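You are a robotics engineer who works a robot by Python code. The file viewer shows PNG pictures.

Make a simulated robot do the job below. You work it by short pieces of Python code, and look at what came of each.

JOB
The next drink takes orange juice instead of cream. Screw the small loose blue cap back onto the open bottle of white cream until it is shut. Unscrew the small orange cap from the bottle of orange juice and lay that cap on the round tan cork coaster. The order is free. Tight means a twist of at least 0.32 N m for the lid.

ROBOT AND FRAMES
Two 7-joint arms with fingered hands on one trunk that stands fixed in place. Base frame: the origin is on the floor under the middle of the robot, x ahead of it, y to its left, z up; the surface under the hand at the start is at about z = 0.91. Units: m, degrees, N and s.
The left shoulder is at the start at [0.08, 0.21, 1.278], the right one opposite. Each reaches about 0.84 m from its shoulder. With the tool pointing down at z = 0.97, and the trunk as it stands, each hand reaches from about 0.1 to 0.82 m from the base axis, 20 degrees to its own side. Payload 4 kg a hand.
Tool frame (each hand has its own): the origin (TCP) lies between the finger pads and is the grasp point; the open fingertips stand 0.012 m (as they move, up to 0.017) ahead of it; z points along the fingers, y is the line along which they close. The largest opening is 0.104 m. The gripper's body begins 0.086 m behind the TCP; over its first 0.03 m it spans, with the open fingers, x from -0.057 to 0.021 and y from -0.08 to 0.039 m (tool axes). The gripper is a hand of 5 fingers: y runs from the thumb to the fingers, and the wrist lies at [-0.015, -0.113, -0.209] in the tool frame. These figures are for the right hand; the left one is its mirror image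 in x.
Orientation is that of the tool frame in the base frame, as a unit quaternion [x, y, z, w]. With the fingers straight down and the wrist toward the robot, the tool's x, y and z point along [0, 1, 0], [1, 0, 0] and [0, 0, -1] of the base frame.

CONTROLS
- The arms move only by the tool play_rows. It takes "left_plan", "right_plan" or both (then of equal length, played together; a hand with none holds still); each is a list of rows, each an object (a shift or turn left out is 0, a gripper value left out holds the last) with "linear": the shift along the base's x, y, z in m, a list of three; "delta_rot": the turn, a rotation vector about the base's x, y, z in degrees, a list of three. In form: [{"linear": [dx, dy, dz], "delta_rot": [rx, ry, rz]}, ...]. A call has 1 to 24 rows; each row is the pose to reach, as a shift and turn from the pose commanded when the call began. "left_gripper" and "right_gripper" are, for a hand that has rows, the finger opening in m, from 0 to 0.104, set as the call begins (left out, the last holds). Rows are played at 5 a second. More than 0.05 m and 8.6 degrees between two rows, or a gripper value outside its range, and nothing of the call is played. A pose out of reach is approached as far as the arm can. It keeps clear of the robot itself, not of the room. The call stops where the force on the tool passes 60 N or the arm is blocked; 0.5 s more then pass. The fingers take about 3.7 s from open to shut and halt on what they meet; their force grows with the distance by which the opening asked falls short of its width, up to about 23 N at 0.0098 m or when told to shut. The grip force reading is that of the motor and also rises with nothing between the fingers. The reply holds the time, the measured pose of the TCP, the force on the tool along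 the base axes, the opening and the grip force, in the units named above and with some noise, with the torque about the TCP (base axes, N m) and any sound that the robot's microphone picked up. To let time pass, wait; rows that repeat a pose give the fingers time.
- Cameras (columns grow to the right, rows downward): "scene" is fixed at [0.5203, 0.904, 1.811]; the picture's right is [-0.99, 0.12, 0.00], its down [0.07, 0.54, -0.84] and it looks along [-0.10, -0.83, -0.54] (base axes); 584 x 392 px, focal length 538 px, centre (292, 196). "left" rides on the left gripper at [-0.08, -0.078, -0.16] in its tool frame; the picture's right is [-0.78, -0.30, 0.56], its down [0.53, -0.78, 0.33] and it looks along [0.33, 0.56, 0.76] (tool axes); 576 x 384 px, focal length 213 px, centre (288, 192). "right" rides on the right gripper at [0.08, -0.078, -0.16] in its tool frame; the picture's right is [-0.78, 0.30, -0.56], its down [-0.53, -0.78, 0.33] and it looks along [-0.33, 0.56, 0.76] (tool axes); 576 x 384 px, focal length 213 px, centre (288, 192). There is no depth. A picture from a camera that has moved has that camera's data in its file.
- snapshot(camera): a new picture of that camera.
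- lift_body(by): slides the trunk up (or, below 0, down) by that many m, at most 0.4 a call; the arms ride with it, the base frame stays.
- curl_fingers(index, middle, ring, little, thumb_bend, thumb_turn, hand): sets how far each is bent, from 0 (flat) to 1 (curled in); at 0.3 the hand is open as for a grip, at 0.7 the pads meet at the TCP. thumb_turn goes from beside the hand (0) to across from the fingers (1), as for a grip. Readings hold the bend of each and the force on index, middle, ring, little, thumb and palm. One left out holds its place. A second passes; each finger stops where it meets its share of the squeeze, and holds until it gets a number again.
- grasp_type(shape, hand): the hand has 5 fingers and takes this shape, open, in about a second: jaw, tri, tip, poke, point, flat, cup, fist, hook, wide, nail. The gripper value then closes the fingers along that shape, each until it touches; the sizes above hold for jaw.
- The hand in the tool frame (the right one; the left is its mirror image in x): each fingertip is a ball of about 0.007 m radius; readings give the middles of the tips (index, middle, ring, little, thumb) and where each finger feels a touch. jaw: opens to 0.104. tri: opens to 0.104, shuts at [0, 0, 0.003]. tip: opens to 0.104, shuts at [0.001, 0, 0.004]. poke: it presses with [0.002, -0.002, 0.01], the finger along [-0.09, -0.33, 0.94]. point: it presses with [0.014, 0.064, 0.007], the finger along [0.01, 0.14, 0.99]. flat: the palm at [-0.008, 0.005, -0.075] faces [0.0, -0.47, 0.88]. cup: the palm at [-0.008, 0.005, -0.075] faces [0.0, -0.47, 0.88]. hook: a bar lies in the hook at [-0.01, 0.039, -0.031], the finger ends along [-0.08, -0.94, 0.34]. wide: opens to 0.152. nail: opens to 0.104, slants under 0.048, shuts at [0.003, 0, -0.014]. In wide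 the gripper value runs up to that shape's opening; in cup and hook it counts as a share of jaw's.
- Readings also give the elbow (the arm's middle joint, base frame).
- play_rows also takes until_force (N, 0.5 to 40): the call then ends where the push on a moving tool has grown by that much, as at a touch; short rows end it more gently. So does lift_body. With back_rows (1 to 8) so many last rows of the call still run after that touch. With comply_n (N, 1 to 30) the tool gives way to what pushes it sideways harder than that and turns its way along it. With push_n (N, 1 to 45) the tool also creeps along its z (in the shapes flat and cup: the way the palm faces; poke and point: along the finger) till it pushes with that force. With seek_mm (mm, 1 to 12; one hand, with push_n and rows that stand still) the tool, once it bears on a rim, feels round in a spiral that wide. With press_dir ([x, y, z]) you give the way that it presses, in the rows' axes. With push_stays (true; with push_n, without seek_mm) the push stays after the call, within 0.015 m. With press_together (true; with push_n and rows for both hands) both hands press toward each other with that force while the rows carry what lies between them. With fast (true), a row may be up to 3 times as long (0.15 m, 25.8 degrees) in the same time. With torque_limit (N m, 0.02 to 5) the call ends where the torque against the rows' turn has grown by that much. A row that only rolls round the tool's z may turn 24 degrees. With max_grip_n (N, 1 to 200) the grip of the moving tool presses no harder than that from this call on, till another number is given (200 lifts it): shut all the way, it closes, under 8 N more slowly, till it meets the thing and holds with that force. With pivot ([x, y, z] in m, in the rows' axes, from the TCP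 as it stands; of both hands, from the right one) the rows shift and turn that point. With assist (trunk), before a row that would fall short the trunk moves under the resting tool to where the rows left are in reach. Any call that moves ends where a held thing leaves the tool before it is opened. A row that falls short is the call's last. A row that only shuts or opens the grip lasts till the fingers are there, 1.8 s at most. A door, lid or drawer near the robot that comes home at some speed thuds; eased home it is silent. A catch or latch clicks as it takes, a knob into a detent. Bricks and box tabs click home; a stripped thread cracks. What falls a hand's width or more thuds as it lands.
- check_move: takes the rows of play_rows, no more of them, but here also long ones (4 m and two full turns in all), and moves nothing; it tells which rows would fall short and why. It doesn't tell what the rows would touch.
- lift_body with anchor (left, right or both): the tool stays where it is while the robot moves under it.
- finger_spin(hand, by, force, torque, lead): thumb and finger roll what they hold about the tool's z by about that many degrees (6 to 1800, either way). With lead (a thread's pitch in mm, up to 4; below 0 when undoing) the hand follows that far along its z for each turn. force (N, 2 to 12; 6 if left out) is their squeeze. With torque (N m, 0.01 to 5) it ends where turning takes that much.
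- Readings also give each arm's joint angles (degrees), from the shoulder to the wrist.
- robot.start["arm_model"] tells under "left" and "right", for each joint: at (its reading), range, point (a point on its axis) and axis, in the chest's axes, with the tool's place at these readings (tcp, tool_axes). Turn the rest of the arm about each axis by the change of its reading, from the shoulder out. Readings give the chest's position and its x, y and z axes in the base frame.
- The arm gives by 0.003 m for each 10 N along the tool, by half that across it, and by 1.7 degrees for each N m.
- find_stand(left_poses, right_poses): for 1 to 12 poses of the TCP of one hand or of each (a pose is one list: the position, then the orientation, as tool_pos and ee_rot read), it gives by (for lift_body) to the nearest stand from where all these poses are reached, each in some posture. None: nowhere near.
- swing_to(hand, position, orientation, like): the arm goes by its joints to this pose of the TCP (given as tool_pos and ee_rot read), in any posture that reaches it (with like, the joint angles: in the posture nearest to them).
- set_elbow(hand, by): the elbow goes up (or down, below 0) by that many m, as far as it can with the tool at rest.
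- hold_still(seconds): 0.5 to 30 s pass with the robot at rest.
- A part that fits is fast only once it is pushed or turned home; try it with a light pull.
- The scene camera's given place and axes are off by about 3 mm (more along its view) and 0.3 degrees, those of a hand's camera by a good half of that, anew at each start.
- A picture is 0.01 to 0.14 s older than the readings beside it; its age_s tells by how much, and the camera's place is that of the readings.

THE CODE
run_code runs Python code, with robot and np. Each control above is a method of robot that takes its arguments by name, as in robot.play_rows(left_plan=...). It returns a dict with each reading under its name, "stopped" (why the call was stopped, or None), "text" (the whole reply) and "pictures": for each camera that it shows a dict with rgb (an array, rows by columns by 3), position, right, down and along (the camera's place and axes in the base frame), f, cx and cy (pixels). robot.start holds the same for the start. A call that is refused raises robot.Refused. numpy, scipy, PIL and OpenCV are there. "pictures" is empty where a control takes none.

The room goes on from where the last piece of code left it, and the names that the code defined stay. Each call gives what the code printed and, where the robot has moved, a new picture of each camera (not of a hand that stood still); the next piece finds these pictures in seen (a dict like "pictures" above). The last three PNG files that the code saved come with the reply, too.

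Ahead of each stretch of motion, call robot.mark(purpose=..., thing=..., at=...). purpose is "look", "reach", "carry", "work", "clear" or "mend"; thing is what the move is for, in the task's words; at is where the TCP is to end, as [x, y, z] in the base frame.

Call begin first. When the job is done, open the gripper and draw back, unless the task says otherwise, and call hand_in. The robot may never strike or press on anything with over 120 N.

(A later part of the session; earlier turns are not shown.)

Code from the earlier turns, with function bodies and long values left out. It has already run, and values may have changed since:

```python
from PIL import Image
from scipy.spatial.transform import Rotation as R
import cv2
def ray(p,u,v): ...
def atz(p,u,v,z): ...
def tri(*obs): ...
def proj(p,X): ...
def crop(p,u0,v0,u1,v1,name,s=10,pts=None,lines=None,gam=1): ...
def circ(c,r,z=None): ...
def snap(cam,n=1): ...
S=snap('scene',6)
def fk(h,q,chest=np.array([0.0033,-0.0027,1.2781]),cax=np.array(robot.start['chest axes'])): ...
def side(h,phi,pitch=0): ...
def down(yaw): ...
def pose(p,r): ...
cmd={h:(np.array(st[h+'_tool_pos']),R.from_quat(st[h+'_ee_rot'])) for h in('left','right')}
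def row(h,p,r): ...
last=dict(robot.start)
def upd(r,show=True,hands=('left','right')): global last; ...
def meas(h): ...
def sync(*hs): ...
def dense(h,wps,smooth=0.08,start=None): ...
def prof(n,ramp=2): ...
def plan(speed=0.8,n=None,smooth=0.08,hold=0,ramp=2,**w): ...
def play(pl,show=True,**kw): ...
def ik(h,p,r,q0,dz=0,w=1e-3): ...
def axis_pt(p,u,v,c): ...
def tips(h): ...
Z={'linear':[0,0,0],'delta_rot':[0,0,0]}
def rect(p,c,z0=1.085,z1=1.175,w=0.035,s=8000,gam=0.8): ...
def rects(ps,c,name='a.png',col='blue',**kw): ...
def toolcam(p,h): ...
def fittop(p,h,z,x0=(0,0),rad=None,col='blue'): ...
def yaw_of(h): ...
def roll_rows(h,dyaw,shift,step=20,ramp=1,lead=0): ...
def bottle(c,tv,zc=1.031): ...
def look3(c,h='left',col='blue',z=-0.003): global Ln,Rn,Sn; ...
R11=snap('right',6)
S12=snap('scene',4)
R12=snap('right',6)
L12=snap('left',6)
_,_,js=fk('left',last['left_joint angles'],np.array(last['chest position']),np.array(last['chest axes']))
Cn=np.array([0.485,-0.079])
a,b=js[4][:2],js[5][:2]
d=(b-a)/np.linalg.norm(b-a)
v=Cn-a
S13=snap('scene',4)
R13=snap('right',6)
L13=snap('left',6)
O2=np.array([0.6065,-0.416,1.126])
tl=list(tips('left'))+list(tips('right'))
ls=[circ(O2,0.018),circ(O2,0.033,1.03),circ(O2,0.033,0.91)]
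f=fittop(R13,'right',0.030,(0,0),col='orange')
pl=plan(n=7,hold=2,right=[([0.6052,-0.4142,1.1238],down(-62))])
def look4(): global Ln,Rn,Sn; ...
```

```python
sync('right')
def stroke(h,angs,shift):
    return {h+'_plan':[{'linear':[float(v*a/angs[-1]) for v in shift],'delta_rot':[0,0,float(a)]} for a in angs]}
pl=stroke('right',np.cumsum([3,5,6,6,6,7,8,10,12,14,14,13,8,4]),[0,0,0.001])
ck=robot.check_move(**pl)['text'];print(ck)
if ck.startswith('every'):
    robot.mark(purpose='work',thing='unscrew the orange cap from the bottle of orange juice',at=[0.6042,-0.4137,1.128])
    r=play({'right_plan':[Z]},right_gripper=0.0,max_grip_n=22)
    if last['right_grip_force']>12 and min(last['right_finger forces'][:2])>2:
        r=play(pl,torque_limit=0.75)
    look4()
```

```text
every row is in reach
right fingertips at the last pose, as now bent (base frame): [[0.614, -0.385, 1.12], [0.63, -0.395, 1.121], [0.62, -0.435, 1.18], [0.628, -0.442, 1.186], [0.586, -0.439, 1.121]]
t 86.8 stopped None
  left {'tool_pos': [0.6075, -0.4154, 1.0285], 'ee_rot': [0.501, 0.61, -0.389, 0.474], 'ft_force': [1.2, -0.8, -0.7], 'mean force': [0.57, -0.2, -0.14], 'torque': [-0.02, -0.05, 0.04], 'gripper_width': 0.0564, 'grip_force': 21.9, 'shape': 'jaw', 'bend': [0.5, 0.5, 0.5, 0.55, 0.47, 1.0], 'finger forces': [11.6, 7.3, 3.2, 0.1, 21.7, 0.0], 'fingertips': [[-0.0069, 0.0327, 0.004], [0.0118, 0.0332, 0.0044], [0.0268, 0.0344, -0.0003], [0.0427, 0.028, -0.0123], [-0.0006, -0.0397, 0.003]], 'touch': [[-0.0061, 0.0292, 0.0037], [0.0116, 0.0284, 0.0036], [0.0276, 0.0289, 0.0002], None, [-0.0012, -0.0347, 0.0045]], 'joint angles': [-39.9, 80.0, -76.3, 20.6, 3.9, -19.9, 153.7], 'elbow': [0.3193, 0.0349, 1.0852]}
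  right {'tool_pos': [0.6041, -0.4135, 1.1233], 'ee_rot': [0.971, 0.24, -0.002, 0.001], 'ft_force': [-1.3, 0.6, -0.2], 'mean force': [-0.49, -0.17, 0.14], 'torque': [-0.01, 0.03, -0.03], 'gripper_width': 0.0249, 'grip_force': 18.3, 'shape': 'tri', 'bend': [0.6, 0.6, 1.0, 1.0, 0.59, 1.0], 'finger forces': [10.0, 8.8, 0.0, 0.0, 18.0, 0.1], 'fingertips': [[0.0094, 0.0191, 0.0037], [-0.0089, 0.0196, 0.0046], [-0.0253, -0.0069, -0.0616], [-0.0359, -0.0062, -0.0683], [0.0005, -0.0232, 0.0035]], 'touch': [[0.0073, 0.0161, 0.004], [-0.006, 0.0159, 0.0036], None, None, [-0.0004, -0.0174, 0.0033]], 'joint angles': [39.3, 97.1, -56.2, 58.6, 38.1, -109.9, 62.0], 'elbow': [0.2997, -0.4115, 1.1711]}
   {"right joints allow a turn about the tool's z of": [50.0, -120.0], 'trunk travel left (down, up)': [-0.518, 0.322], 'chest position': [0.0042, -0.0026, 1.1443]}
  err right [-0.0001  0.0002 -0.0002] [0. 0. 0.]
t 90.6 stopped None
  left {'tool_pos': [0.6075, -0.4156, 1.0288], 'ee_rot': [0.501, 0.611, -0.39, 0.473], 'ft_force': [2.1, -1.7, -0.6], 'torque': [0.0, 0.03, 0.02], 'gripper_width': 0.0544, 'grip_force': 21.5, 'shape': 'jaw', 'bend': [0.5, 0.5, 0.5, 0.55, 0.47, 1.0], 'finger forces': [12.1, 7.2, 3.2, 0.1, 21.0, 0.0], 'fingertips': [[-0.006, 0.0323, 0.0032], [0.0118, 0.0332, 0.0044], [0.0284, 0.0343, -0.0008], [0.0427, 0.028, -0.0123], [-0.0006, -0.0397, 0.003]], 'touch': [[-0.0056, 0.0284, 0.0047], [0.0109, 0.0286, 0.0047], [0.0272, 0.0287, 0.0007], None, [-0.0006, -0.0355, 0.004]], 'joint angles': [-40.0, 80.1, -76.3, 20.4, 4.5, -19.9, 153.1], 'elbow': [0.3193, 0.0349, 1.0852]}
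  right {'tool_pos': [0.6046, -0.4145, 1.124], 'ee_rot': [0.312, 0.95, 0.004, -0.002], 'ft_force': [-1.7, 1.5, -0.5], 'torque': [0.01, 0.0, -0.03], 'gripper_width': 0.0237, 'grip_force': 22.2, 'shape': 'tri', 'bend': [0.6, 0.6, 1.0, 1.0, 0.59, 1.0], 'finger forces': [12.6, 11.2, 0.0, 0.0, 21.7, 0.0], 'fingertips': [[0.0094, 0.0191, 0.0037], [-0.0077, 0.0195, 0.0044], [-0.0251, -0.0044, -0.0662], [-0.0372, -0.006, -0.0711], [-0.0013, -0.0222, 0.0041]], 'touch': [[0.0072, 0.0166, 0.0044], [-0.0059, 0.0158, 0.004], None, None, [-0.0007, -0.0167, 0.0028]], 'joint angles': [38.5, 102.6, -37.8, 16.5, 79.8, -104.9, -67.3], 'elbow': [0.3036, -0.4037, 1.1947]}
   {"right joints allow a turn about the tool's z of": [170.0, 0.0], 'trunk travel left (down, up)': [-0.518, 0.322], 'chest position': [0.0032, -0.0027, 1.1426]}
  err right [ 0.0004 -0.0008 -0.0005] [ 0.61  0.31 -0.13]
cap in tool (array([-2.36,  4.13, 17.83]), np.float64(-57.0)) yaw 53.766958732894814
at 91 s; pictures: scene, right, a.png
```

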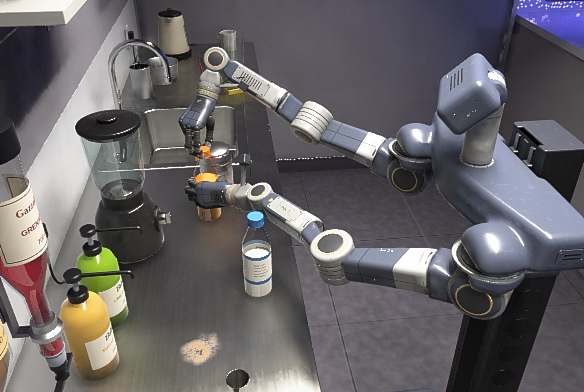

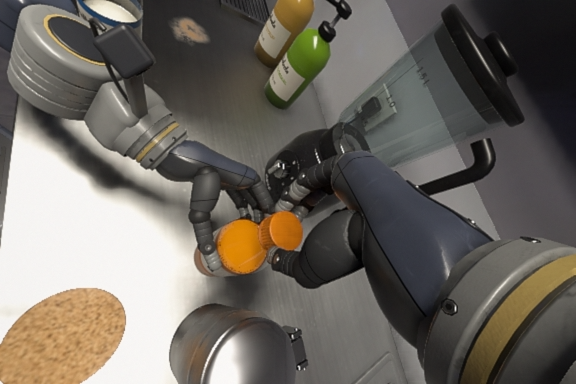

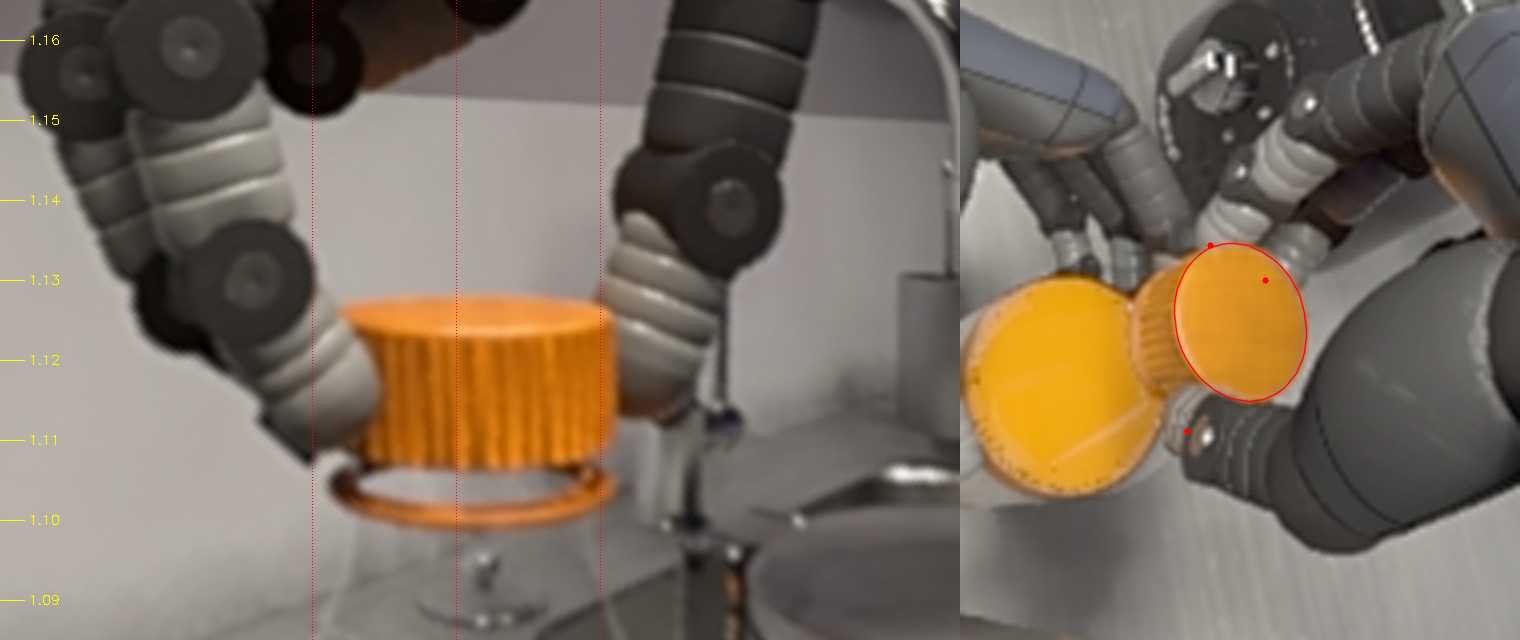

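```python
def cycle(z,y0=-68,y1=52,rise=0.001):
    pl=roll_rows('right',y0-yaw_of('right'),np.array([0.6048,-0.4140,z])-cmd['right'][0],step=18,lead=3)
    r=play(pl,show=False,right_gripper=0.047)
    print(r['stopped'],r['right_tool_pos'],r['right_ft_force'],r['right_finger forces'])
    look4(); Image.open('a.png').save('b.png')
    f=fittop(Rn,'right',-0.002,(0,0),col='orange')[0]
    if r['stopped'] or abs(f[0]+1.8)>2.5 or abs(f[1]-3.2)>3.5: print('off centre'); return False
    r=play({'right_plan':[Z]},show=False,right_gripper=0.0,max_grip_n=14)
    print(r['right_finger forces'],r['right_ft_force'])
    if min(r['right_finger forces'][:2])<1.5: return False
    k=(y1-y0)/120
    pl=roll_rows('right',y1-y0,[-0.0012*k,0.001*k,rise],step=14,ramp=2)
    r=play(pl,torque_limit=0.5); look4(); return True
cycle(1.1245)
```

```text
err right [ 0.0006 -0.0009  0.    ] [ 0.05 -0.35 -0.1 ]
None [0.6054, -0.4149, 1.1245] [-0.1, 0.1, 0.4] [0.1, 0.0, 0.0, 0.1, 0.0, 0.0]
cap in tool (array([ 2.15, -3.61, 17.69]), np.float64(-8.0)) yaw -67.99999999999997
off centre
at 94 s; pictures: scene, right, a.png, b.png
```

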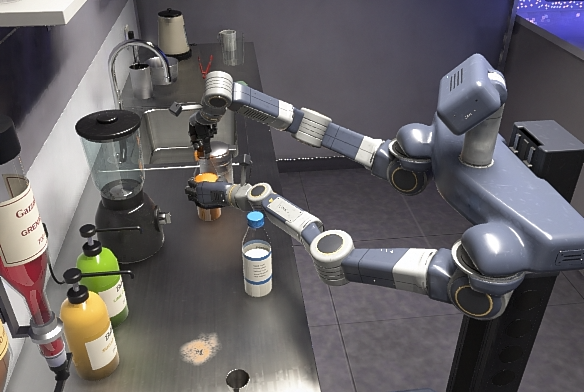

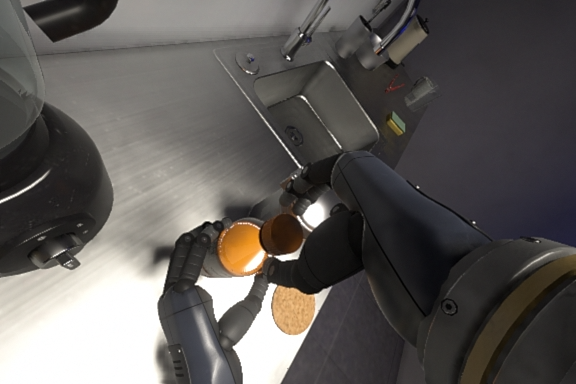

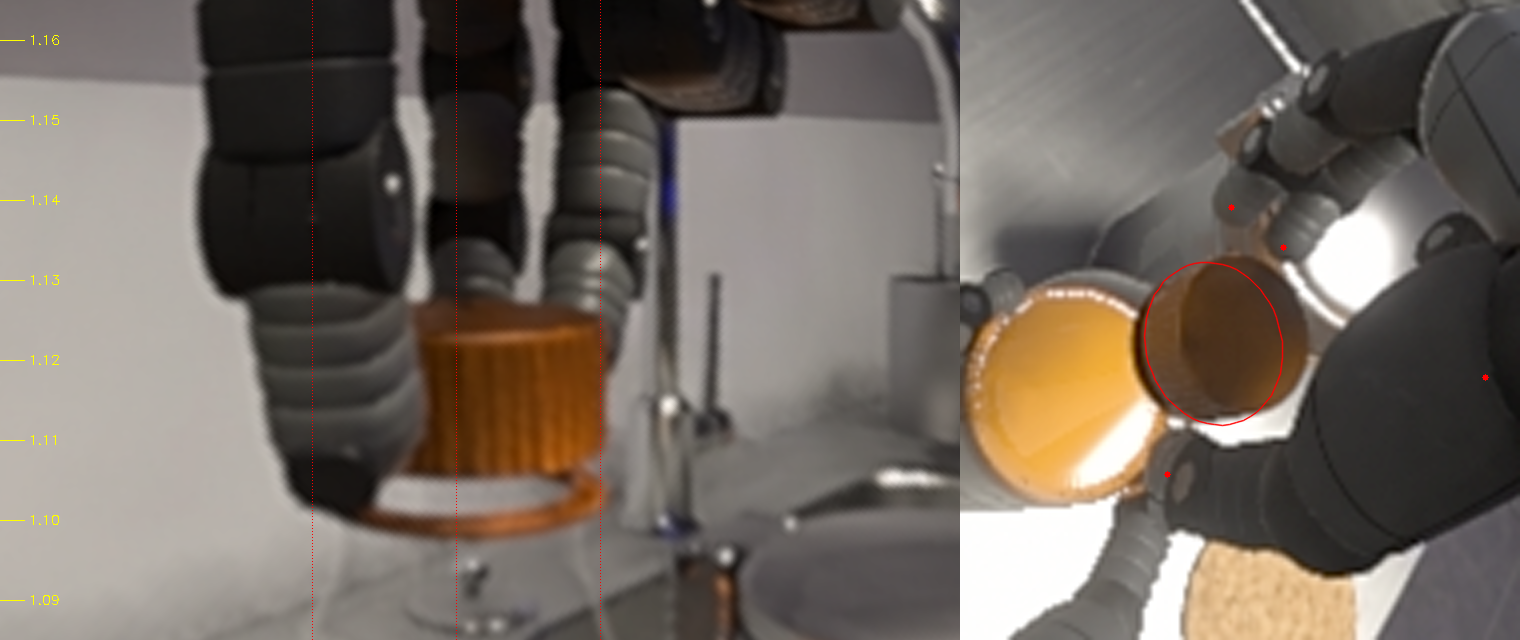

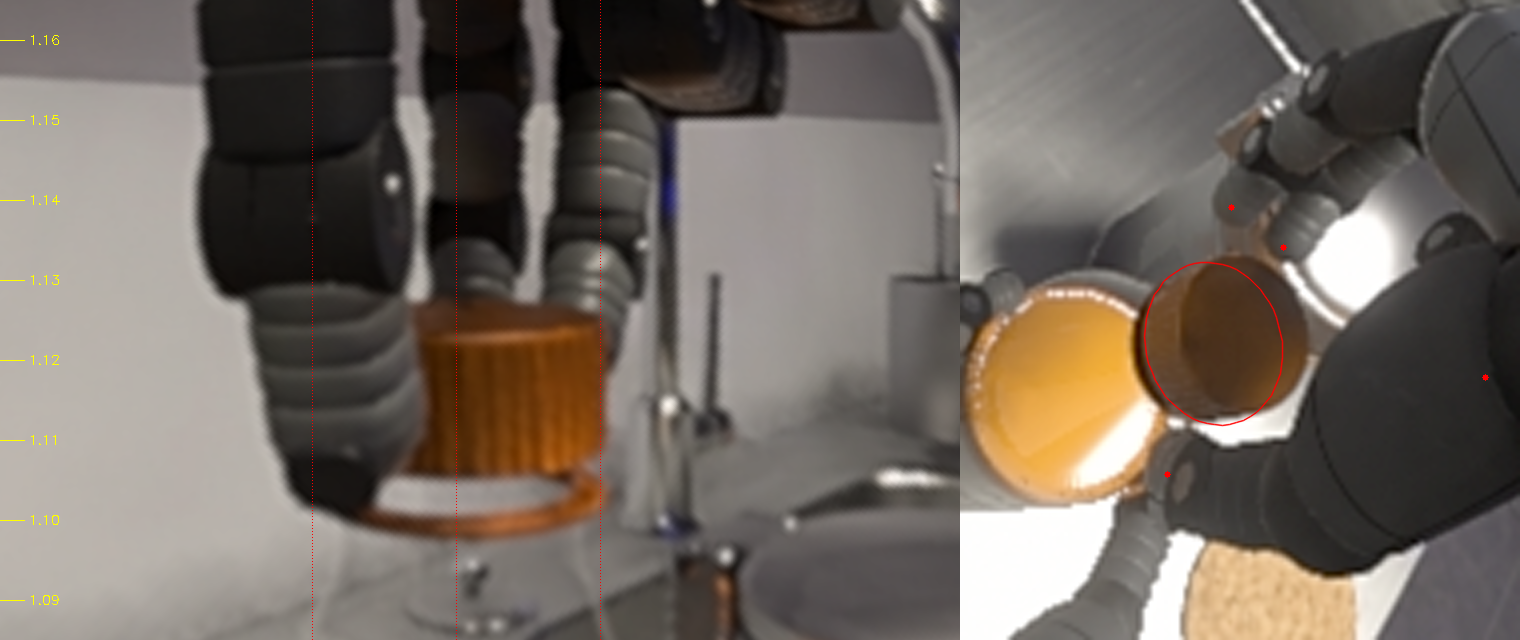

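```python
c1={'linear':[-0.0016,0.0006,0],'delta_rot':[0,0,0]}
r=play({'right_plan':[c1]*5},show=False,right_gripper=0.0,max_grip_n=14)
print(r['right_finger forces'],r['right_ft_force'],r['right_tool_pos'])
if min(r['right_finger forces'][:2])>1.5:
    pl=roll_rows('right',120,[0.0,0.0005,0.001],step=14,ramp=2)
    r=play(pl,torque_limit=0.5)
look4()
```

```text
err right [-0.0008 -0.0015 -0.0013] [-0.08 -0.25  0.26]
[6.9, 6.7, 0.0, 0.0, 12.3, 0.1] [0.5, -0.4, -0.4] [0.6024, -0.4149, 1.1232]
t 98.7 stopped None
  left {'tool_pos': [0.6077, -0.4153, 1.0286], 'ee_rot': [0.502, 0.61, -0.39, 0.474], 'ft_force': [-0.6, 0.6, -0.2], 'torque': [0.01, 0.01, -0.01], 'gripper_width': 0.0559, 'grip_force': 21.7, 'shape': 'jaw', 'bend': [0.51, 0.5, 0.5, 0.55, 0.47, 1.0], 'finger forces': [11.1, 6.7, 3.3, 0.0, 21.0, 0.0], 'fingertips': [[-0.006, 0.0323, 0.0032], [0.0118, 0.0332, 0.0044], [0.0268, 0.0344, -0.0006], [0.0427, 0.028, -0.0123], [0.0, -0.0392, 0.0039]], 'touch': [[-0.0061, 0.0285, 0.0042], [0.0106, 0.0278, 0.0042], [0.0263, 0.0293, 0.0001], None, [-0.0002, -0.0361, 0.0047]], 'joint angles': [-39.8, 79.9, -76.3, 20.7, 3.5, -20.0, 154.1], 'elbow': [0.3203, 0.0347, 1.0889]}
  right {'tool_pos': [0.6039, -0.4147, 1.1251], 'ee_rot': [0.322, 0.947, 0.004, 0.0], 'ft_force': [0.7, 0.2, -0.6], 'torque': [0.0, 0.0, -0.02], 'gripper_width': 0.0287, 'grip_force': 13.7, 'shape': 'tri', 'bend': [0.6, 0.6, 1.0, 1.0, 0.58, 1.0], 'finger forces': [6.7, 6.6, 0.0, 0.0, 12.6, 0.0], 'fingertips': [[0.0078, 0.0197, 0.0037], [-0.0083, 0.0207, 0.0045], [-0.025, -0.0052, -0.0648], [-0.0368, -0.0058, -0.0698], [0.0006, -0.0226, 0.003]], 'touch': [[0.0075, 0.0163, 0.0045], [-0.006, 0.0172, 0.0034], None, None, [-0.0003, -0.0177, 0.0026]], 'joint angles': [39.8, 101.2, -37.8, 20.6, 80.3, -104.4, -64.2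], 'elbow': [0.302, -0.4096, 1.1889]}
   {"right joints allow a turn about the tool's z of": [150.0, 0.0], 'trunk travel left (down, up)': [-0.518, 0.322], 'chest position': [0.0038, -0.003, 1.1451]}
  err right [ 0.0007 -0.0018 -0.0004] [0.54 0.08 0.44]
cap in tool (array([-1.91,  3.9 , 17.93]), np.float64(-55.0)) yaw 52.000000000000014
at 99 s; pictures: scene, right, a.png
```

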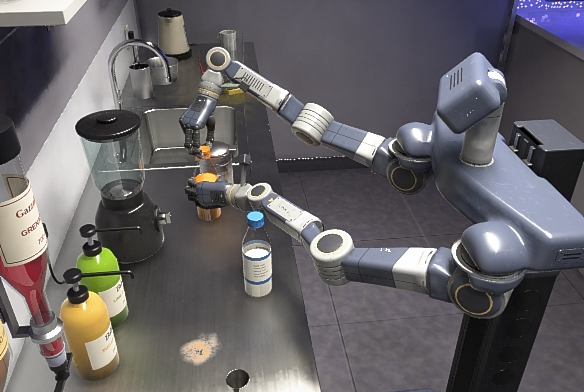

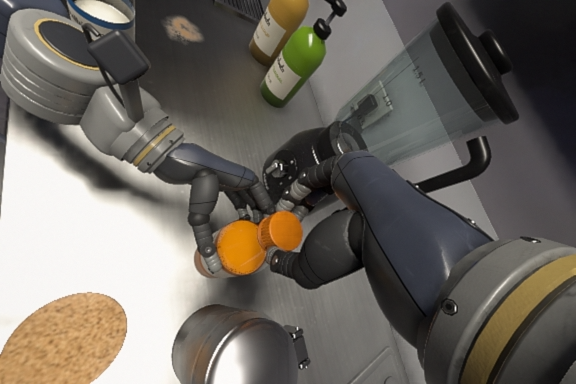

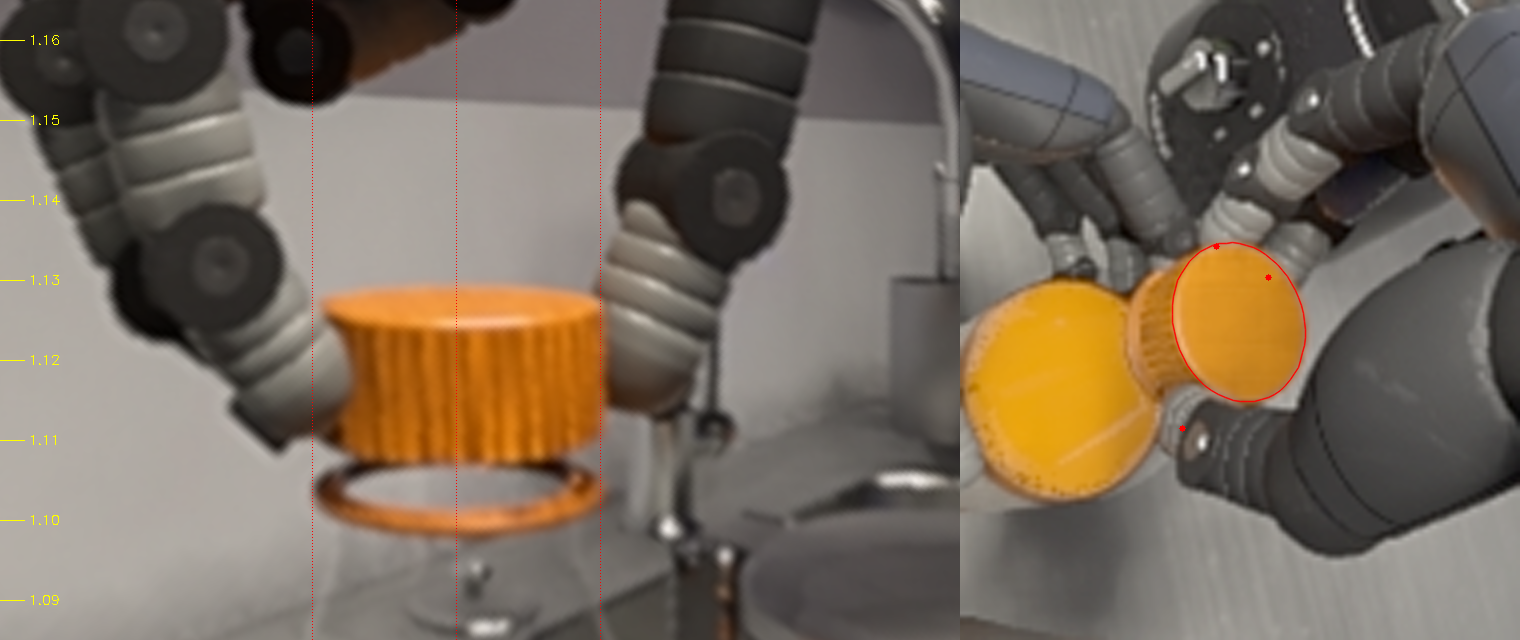

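```python
def cycle(z,y0=-72,y1=54,rise=0.0013):
    pl=roll_rows('right',y0-yaw_of('right'),np.array([0.6032,-0.4134,z])-cmd['right'][0],step=18,lead=3)
    r=play(pl,show=False,right_gripper=0.047)
    print(r['stopped'],r['right_tool_pos'],r['right_ft_force'],r['right_finger forces'])
    if r['stopped'] or np.linalg.norm(np.array(r['right_tool_pos'])-[0.6035,-0.4143,z])>0.003: return False
    r=play({'right_plan':[Z]*5},show=False,right_gripper=0.0,max_grip_n=14)
    print(r['right_finger forces'],r['right_ft_force'])
    if min(r['right_finger forces'][:2])<1.5: return False
    pl=roll_rows('right',y1-y0,[0,0.0005,rise],step=14,ramp=2)
    r=play(pl,torque_limit=0.5); return True
print(cycle(1.1258)); look4()
```

```text
err right [-0.0007 -0.0016  0.001 ] [-0.3  -0.41 -0.17]
None [0.6025, -0.415, 1.1268] [0.6, 0.9, 1.0] [0.0, 0.0, 0.0, 0.0, 0.0, 0.0]
  err right [ 0.0004 -0.0014 -0.0004] [-0.21 -0.27  0.06]
[6.1, 6.3, 0.0, 0.0, 12.4, 0.0] [0.6, 0.2, 0.5]
t 107.0 stopped None
  left {'tool_pos': [0.6076, -0.4152, 1.0285], 'ee_rot': [0.502, 0.61, -0.39, 0.474], 'ft_force': [0.7, 0.0, -0.2], 'torque': [-0.04, 0.0, 0.0], 'gripper_width': 0.0559, 'grip_force': 22.2, 'shape': 'jaw', 'bend': [0.51, 0.5, 0.5, 0.55, 0.47, 1.0], 'finger forces': [11.2, 6.9, 3.4, 0.0, 20.9, 0.1], 'fingertips': [[-0.006, 0.0323, 0.0032], [0.0118, 0.0332, 0.0044], [0.0268, 0.0344, -0.0006], [0.0427, 0.028, -0.0123], [0.0, -0.0392, 0.0039]], 'touch': [[-0.0057, 0.0281, 0.004], [0.0112, 0.0283, 0.0042], [0.0271, 0.0284, 0.0002], None, [0.0004, -0.0357, 0.0038]], 'joint angles': [-39.8, 80.1, -76.5, 20.8, 4.3, -20.0, 153.5], 'elbow': [0.3196, 0.0382, 1.0841]}
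  right {'tool_pos': [0.6028, -0.4129, 1.1268], 'ee_rot': [0.306, 0.952, 0.005, 0.001], 'ft_force': [-0.8, 0.2, -0.1], 'torque': [-0.01, 0.02, -0.02], 'gripper_width': 0.0295, 'grip_force': 9.3, 'shape': 'tri', 'bend': [0.6, 0.6, 1.0, 1.0, 0.57, 1.0], 'finger forces': [4.9, 4.6, 0.0, 0.0, 9.6, 0.0], 'fingertips': [[0.0085, 0.0205, 0.0036], [-0.0077, 0.0206, 0.0034], [-0.0249, -0.0047, -0.0655], [-0.0364, -0.0057, -0.0702], [0.0003, -0.0228, 0.0032]], 'touch': [[0.0081, 0.0142, 0.0033], [-0.0073, 0.0159, 0.0036], None, None, [-0.0007, -0.0182, 0.0032]], 'joint angles': [38.7, 103.2, -40.0, 16.4, 82.5, -105.0, -67.6], 'elbow': [0.3038, -0.4077, 1.1949]}
   {"right joints allow a turn about the tool's z of": [150.0, 0.0], 'trunk travel left (down, up)': [-0.518, 0.322], 'chest position': [0.0036, -0.0036, 1.1421]}
  err right [-0.0004  0.     -0.0003] [ 0.61 -0.05  0.36]
True
cap in tool (array([-2.7 ,  3.45, 17.8 ]), np.float64(-57.0)) yaw 53.99999999999999
at 107 s; pictures: scene, a.png
```

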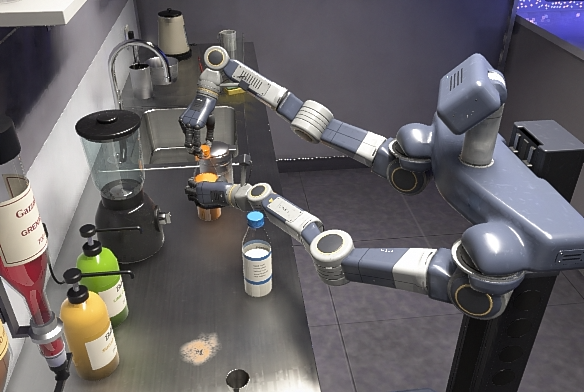

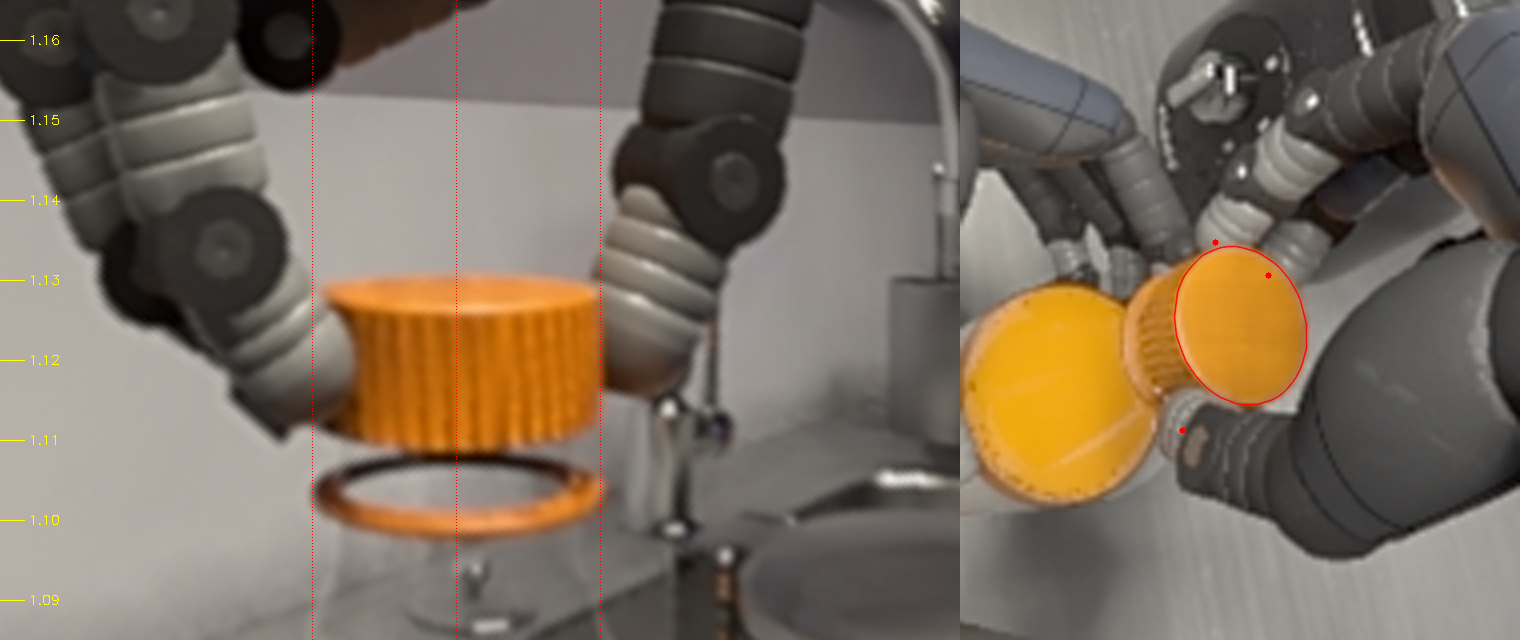

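```python
robot.mark(purpose='carry',thing='orange cap off the bottle and onto the cork coaster',at=[0.4356,-0.466,0.929])
rows=[{'linear':[0,0,d],'delta_rot':[0,0,a]} for d,a in ((0.0015,0),(0.003,0),(0.005,0),(0.008,0),(0.012,-2),(0.017,-5),(0.022,-9))]
print(robot.check_move(right_plan=rows)['text'])
r=play({'right_plan':rows},until_force=3); look4()
```

```text
every row is in reach
right fingertips at the last pose, as now bent (base frame): [[0.611, -0.393, 1.145], [0.624, -0.404, 1.145], [0.618, -0.434, 1.214], [0.625, -0.444, 1.219], [0.587, -0.43, 1.146]]
t 109.5 stopped None
  left {'tool_pos': [0.6074, -0.4154, 1.0284], 'ee_rot': [0.502, 0.61, -0.39, 0.473], 'ft_force': [0.5, -0.2, 0.2], 'torque': [0.01, -0.03, 0.0], 'gripper_width': 0.0559, 'grip_force': 22.2, 'shape': 'jaw', 'bend': [0.51, 0.5, 0.5, 0.55, 0.47, 1.0], 'finger forces': [11.0, 6.7, 3.4, 0.0, 21.2, 0.0], 'fingertips': [[-0.006, 0.0323, 0.0032], [0.0118, 0.0332, 0.0044], [0.0268, 0.0344, -0.0006], [0.0427, 0.028, -0.0123], [0.0, -0.0392, 0.0039]], 'touch': [[-0.0056, 0.0287, 0.0036], [0.0108, 0.0277, 0.0047], [0.0262, 0.0286, 0.0], None, [-0.0007, -0.0371, 0.0044]], 'joint angles': [-39.8, 80.0, -76.5, 20.7, 4.1, -19.9, 153.7], 'elbow': [0.3196, 0.0382, 1.0841]}
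  right {'tool_pos': [0.6032, -0.4133, 1.1491], 'ee_rot': [0.383, 0.924, 0.005, 0.001], 'ft_force': [0.0, -0.7, 0.7], 'torque': [0.0, 0.02, 0.01], 'gripper_width': 0.0295, 'grip_force': 9.2, 'shape': 'tri', 'bend': [0.6, 0.6, 1.0, 1.0, 0.57, 1.0], 'finger forces': [5.0, 4.3, 0.0, 0.0, 8.8, 0.0], 'fingertips': [[0.0085, 0.0205, 0.0036], [-0.0077, 0.0206, 0.0034], [-0.0249, -0.0047, -0.0655], [-0.0364, -0.0057, -0.0702], [0.0003, -0.0228, 0.0032]], 'touch': [[0.0082, 0.0152, 0.0037], [-0.0075, 0.0159, 0.0039], None, None, [-0.001, -0.0179, 0.0027]], 'joint angles': [40.6, 101.9, -34.1, 24.8, 76.1, -103.7, -55.2], 'elbow': [0.3004, -0.413, 1.1887]}
   {"right joints allow a turn about the tool's z of": [130.0, 0.0], 'trunk travel left (down, up)': [-0.518, 0.322], 'chest position': [0.0044, -0.0035, 1.1433]}
  err right [ 0.     -0.0004  0.    ] [ 0.62 -0.11 -0.03]
cap in tool (array([-2.43,  3.28, 17.83]), np.float64(-57.8)) yaw 44.99999999999999
at 110 s; pictures: scene, right, a.png
```

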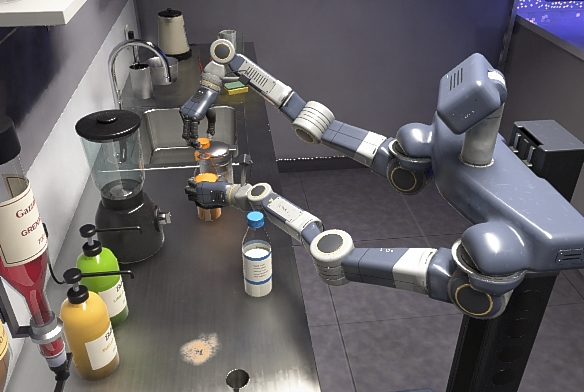

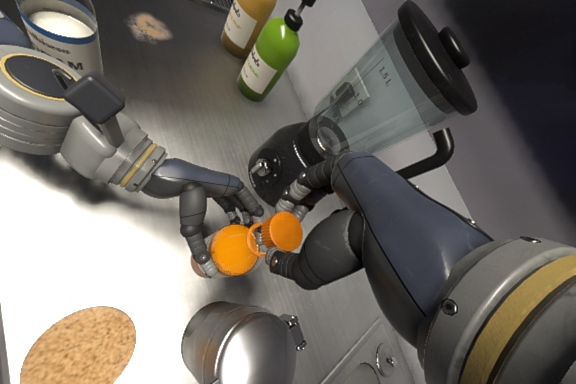

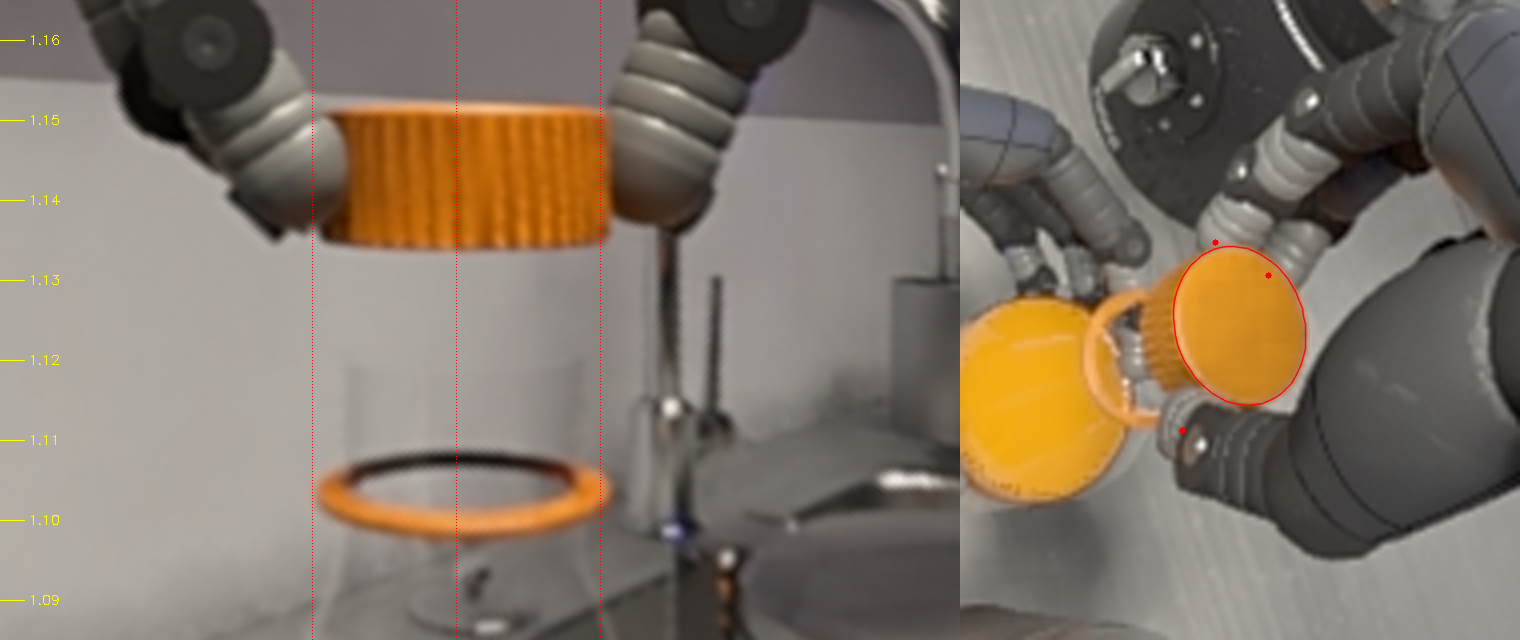

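```python
print('spout',tri((R11,279.4,254.4),(L12,325,362)))
K=np.array([0.4355,-0.4665])
pl=plan(speed=0.75,smooth=0.07,right=[([0.52,-0.435,1.152],down(15)),([0.44,-0.46,1.11],down(-12)),([K[0],K[1],1.0],down(-15)),([K[0],K[1],0.938],down(-15))])
q=np.array(last['right_joint angles'])
for rw in pl['right_plan']:
    p=cmd['right'][0]+rw['linear'];rr=R.from_rotvec(np.radians(rw['delta_rot']))*cmd['right'][1]
    q,e,js=ik('right',p,rr,q,dz=-0.135); print(p.round(3),round(e,4),js[3].round(2),'cam',(p+rr.apply([0.08,-0.078,-0.16])).round(2),'corner',(p+rr.apply([-0.058,0.04,-0.03])).round(3))
ck=robot.check_move(**pl)['text'];print(ck)
if ck.startswith('every'):
    pl['left_plan']=[Z]*len(pl['right_plan'])
    r=play(pl,left_gripper=0.104)
    Rn=snap('right',6);Sn=snap('scene',4)
    p=meas('right')[0]
    ls=[circ([K[0],K[1],0.914],0.05),circ([p[0],p[1],0.914],0.018),circ(p+[0,0,0.002],0.018)]
    crop(Rn,190,150,360,320,'a.png',s=6,lines=ls);crop(Sn,170,130,320,240,'b.png',s=7,lines=ls)
```

```text
spout (array([ 0.5225, -0.54  ,  1.0531]), [0.0014, 0.0014])
[ 0.597 -0.414  1.149] 0.0 [ 0.3  -0.42  1.18] cam [ 0.49 -0.41  1.31] corner [ 0.666 -0.43   1.18 ]
[ 0.586 -0.417  1.15 ] 0.0 [ 0.28 -0.43  1.17] cam [ 0.47 -0.4   1.31] corner [ 0.653 -0.438  1.18 ]
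[ 0.569 -0.422  1.15 ] 0.0 [ 0.27 -0.44  1.15] cam [ 0.46 -0.4   1.31] corner [ 0.634 -0.449  1.18 ]
[ 0.552 -0.427  1.151] 0.0 [ 0.26 -0.45  1.14] cam [ 0.45 -0.39  1.31] corner [ 0.613 -0.461  1.181]
[ 0.534 -0.431  1.15 ] 0.0 [ 0.24 -0.46  1.13] cam [ 0.43 -0.38  1.31] corner [ 0.592 -0.472  1.18 ]
[ 0.517 -0.436  1.147] 0.0 [ 0.23 -0.47  1.12] cam [ 0.42 -0.38  1.31] corner [ 0.57  -0.483  1.177]
[ 0.499 -0.442  1.14 ] 0.0 [ 0.21 -0.48  1.1 ] cam [ 0.41 -0.37  1.3 ] corner [ 0.546 -0.494  1.17 ]
[ 0.481 -0.447  1.131] 0.0 [ 0.2  -0.48  1.09] cam [ 0.4  -0.37  1.29] corner [ 0.522 -0.504  1.161]
[ 0.463 -0.453  1.12 ] 0.0 [ 0.19 -0.48  1.08] cam [ 0.39 -0.37  1.28] corner [ 0.499 -0.514  1.15 ]
[ 0.449 -0.458  1.104] 0.0 [ 0.17 -0.49  1.06] cam [ 0.38 -0.37  1.26] corner [ 0.479 -0.521  1.134]
[ 0.441 -0.461  1.079] 0.0 [ 0.16 -0.48  1.04] cam [ 0.38 -0.37  1.24] corner [ 0.468 -0.526  1.109]
[ 0.438 -0.464  1.045] 0.0 [ 0.15 -0.47  1.01] cam [ 0.38 -0.37  1.21] corner [ 0.463 -0.529  1.075]
[ 0.436 -0.465  1.01 ] 0.0 [ 0.13 -0.46  0.99] cam [ 0.38 -0.37  1.17] corner [ 0.461 -0.531  1.04 ]
[ 0.436 -0.466  0.974] 0.0 [ 0.12 -0.45  0.96] cam [ 0.38 -0.37  1.13] corner [ 0.459 -0.533  1.004]
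[ 0.436 -0.466  0.95 ] 0.0 [ 0.11 -0.44  0.95] cam [ 0.38 -0.37  1.11] corner [ 0.459 -0.533  0.98 ]
[ 0.436 -0.467  0.938] 0.0 [ 0.11 -0.43  0.94] cam [ 0.38 -0.37  1.1 ] corner [ 0.459 -0.533  0.968]
every row is in reach
right fingertips at the last pose, as now bent (base frame): [[0.457, -0.464, 0.934], [0.454, -0.48, 0.934], [0.425, -0.49, 1.003], [0.42, -0.502, 1.008], [0.413, -0.461, 0.935]]
t 113.8 stopped None
  left {'tool_pos': [0.6073, -0.4152, 1.0293], 'ee_rot': [0.502, 0.61, -0.39, 0.473], 'ft_force': [0.1, 0.9, 0.8], 'torque': [0.02, -0.02, 0.0], 'gripper_width': 0.0953, 'grip_force': 0.0, 'shape': 'jaw', 'bend': [0.33, 0.3, 0.3, 0.3, 0.36, 0.98], 'finger forces': [0.1, 0.0, 0.0, 0.0, 0.0, 0.0], 'fingertips': [[-0.0057, 0.0533, 0.0043], [0.0107, 0.059, 0.004], [0.0263, 0.0596, -0.0001], [0.0426, 0.0575, -0.0193], [-0.0007, -0.0592, 0.0015]], 'joint angles': [-39.8, 80.1, -76.5, 20.5, 4.5, -19.8, 153.3], 'elbow': [0.3196, 0.0382, 1.0841]}
  right {'tool_pos': [0.4355, -0.4678, 0.9384], 'ee_rot': [0.792, 0.611, 0.003, -0.002], 'ft_force': [-0.8, 0.8, 0.1], 'torque': [0.01, -0.01, -0.03], 'gripper_width': 0.0299, 'grip_force': 10.6, 'shape': 'tri', 'bend': [0.6, 0.59, 1.0, 1.0, 0.57, 1.0], 'finger forces': [4.3, 4.6, 0.0, 0.0, 8.7, 0.1], 'fingertips': [[0.0088, 0.0194, 0.0038], [-0.0093, 0.0212, 0.0042], [-0.0249, -0.0047, -0.0655], [-0.0364, -0.0057, -0.0702], [0.0003, -0.0228, 0.0032]], 'touch': [[0.0079, 0.0145, 0.003], [-0.0087, 0.0165, 0.0044], None, None, [-0.0004, -0.0178, 0.0035]], 'joint angles': [85.9, 56.0, -55.9, 103.3, 51.3, -88.9, 9.0], 'elbow': [0.0778, -0.4559, 0.9665]}
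   {"left joints allow a turn about the tool's z of": [0.0, -30.0], "right joints allow a turn about the tool's z of": [130.0, -150.0], 'trunk travel left (down, up)': [-0.518, 0.322], 'chest position': [0.0042, -0.0025, 1.1425]}
  err right [-0.     -0.0013  0.0004] [ 0.39 -0.13  0.3 ]
  err left [-0.0006  0.0011 -0.0004] [ 0.04  0.08 -0.17]
at 114 s; pictures: scene, right, left, a.png, b.png
```

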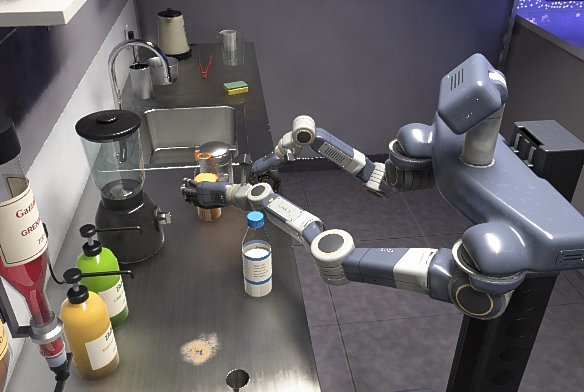

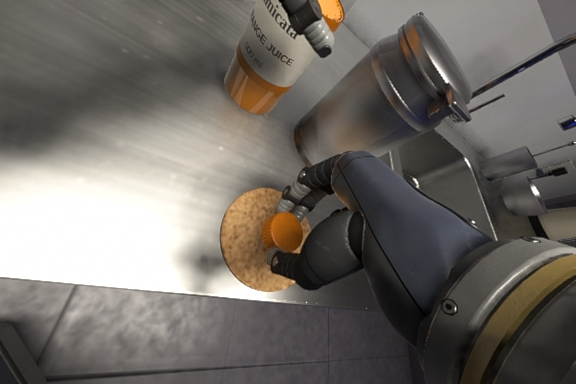

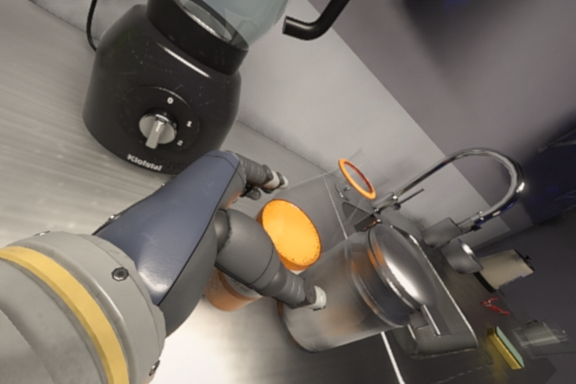

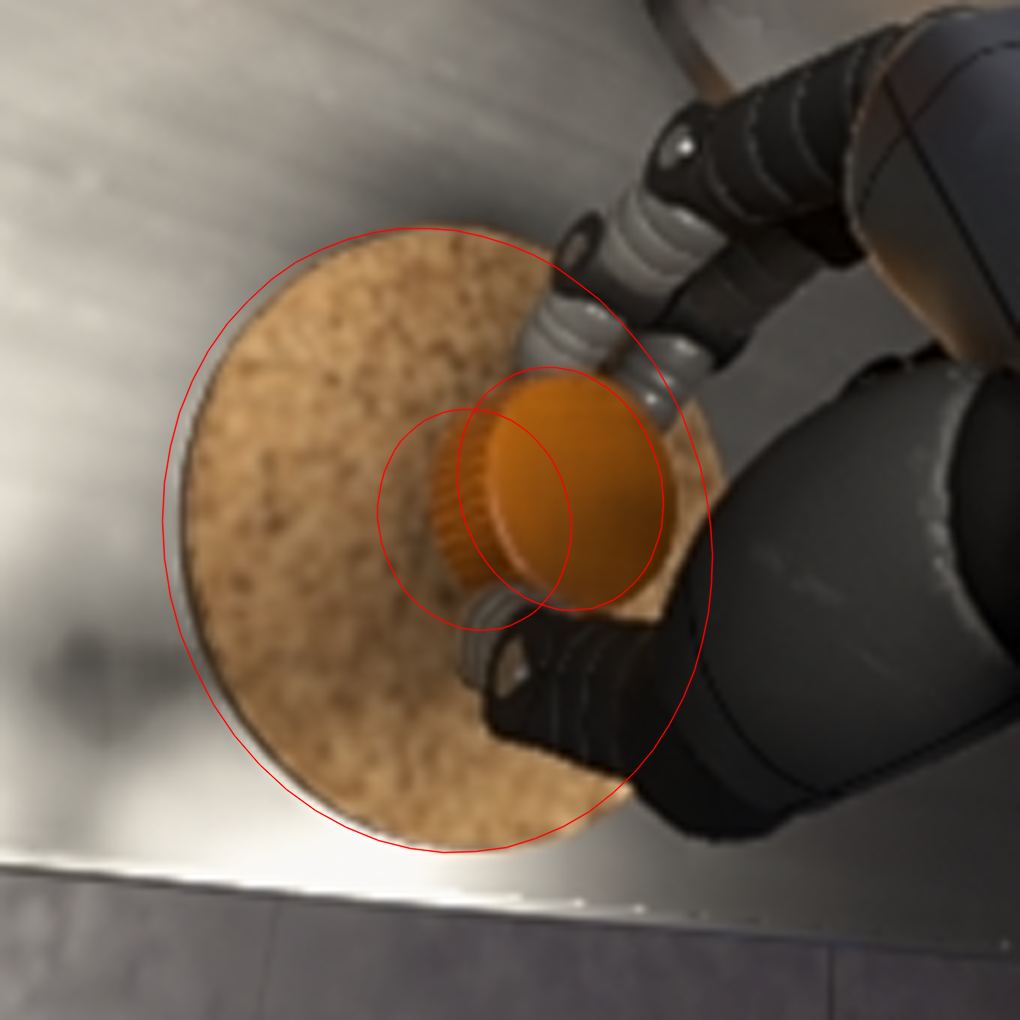

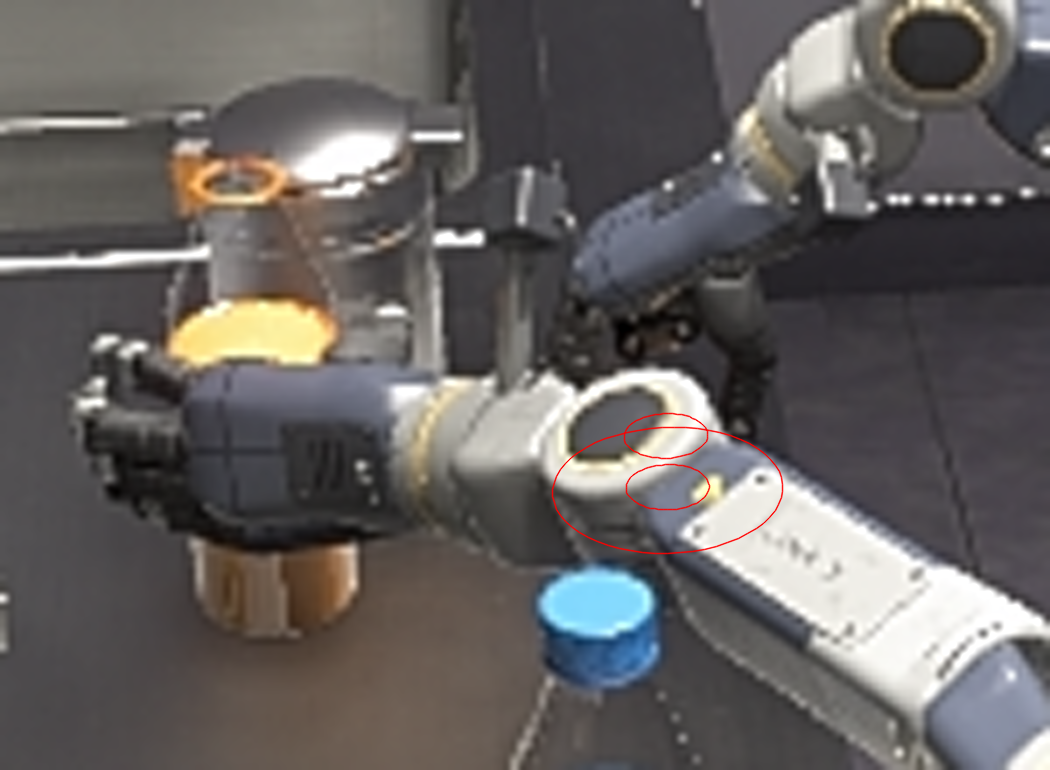

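```python
rows=[{'linear':[0,0,-d]} for d in (0.003,0.006,0.008,0.010,0.012,0.014,0.016)]
r=play({'right_plan':rows},until_force=2.5)
```

```text
t 117.7 stopped stopped in row 6 (right hand): the force on the tool changed by as much as was asked; the commanded pose now lies on the row's line, as far along as the tool got
  left {'tool_pos': [0.607, -0.4152, 1.0293], 'ee_rot': [0.502, 0.61, -0.39, 0.473], 'ft_force': [-0.4, 0.0, -0.6], 'torque': [-0.04, 0.02, 0.0], 'gripper_width': 0.0953, 'grip_force': 0.1, 'shape': 'jaw', 'bend': [0.32, 0.3, 0.3, 0.3, 0.36, 0.98], 'finger forces': [0.1, 0.1, 0.1, 0.1, 0.1, 0.1], 'fingertips': [[-0.0061, 0.0544, 0.0045], [0.0107, 0.059, 0.004], [0.0263, 0.0596, -0.0001], [0.0426, 0.0575, -0.0193], [0.0, -0.0585, 0.0009]], 'joint angles': [-39.9, 80.1, -76.5, 20.4, 4.5, -19.7, 153.3], 'elbow': [0.3196, 0.0382, 1.0841]}
  right {'tool_pos': [0.4361, -0.4657, 0.9285], 'ee_rot': [0.792, 0.611, 0.002, -0.001], 'ft_force': [0.7, 0.1, 1.5], 'torque': [-0.02, 0.01, -0.01], 'gripper_width': 0.0285, 'grip_force': 12.7, 'shape': 'tri', 'bend': [0.6, 0.6, 1.0, 1.0, 0.58, 1.0], 'finger forces': [5.6, 5.8, 0.0, 0.1, 11.0, 0.0], 'fingertips': [[0.0087, 0.0197, 0.0037], [-0.0093, 0.0212, 0.0042], [-0.0249, -0.0047, -0.0655], [-0.0364, -0.0057, -0.0702], [0.0003, -0.0228, 0.0032]], 'touch': [[0.008, 0.0147, 0.0044], [-0.008, 0.016, 0.0043], None, None, [-0.0015, -0.0179, 0.003]], 'joint angles': [86.3, 54.4, -56.7, 103.5, 50.1, -88.0, 8.3], 'elbow': [0.0781, -0.4463, 0.9586]}
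   {"right joints allow a turn about the tool's z of": [60.0, -170.0], 'trunk travel left (down, up)': [-0.518, 0.322], 'chest position': [0.004, -0.0023, 1.1425], 'stopped in row 6 (right hand)': "the force on the tool changed by as much as was asked; the commanded pose now lies on the row's line, as far along as the tool got"}
at 118 s; pictures: scene, right
```

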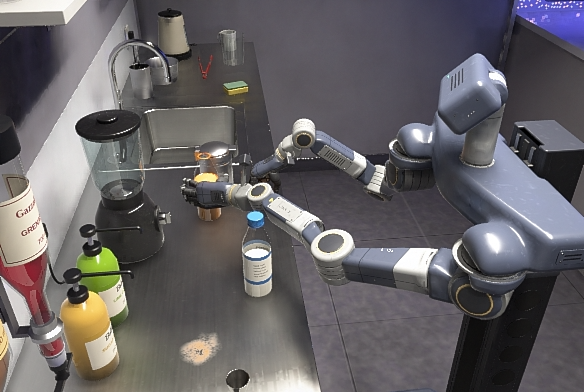

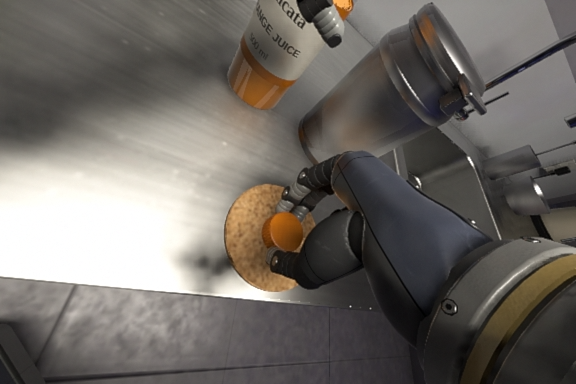

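```python
robot.mark(purpose='clear',thing='orange cap on the coaster and bottle of orange juice',at=[0.436,-0.466,1.16])
r=play({'right_plan':[Z]},show=False,right_gripper=0.065)
print(r['right_finger forces'],r['right_gripper_width'])
if max(r['right_finger forces'])<0.6:
    r=upd(robot.lift_body(by=0.23)); sync('left','right')
Sf=snap('scene',6);Rf=snap('right',6);Lf=snap('left',6)
a=crop(S,40,90,330,392,None,s=3);b=crop(Sf,40,90,330,392,None,s=3)
Image.fromarray(np.hstack([a,b])).save('a.png')
crop(Sf,170,130,310,310,'b.png',s=6)
crop(Rf,60,40,380,330,'c.png',s=4)
```

```text
err right [ 0.0001  0.0002 -0.0001] [-0.09 -0.07 -0.  ]
[0.0, 1.1, 0.0, 0.1, 0.0, 0.0] 0.0671
at 119 s; pictures: scene, right, a.png, b.png, c.png
```

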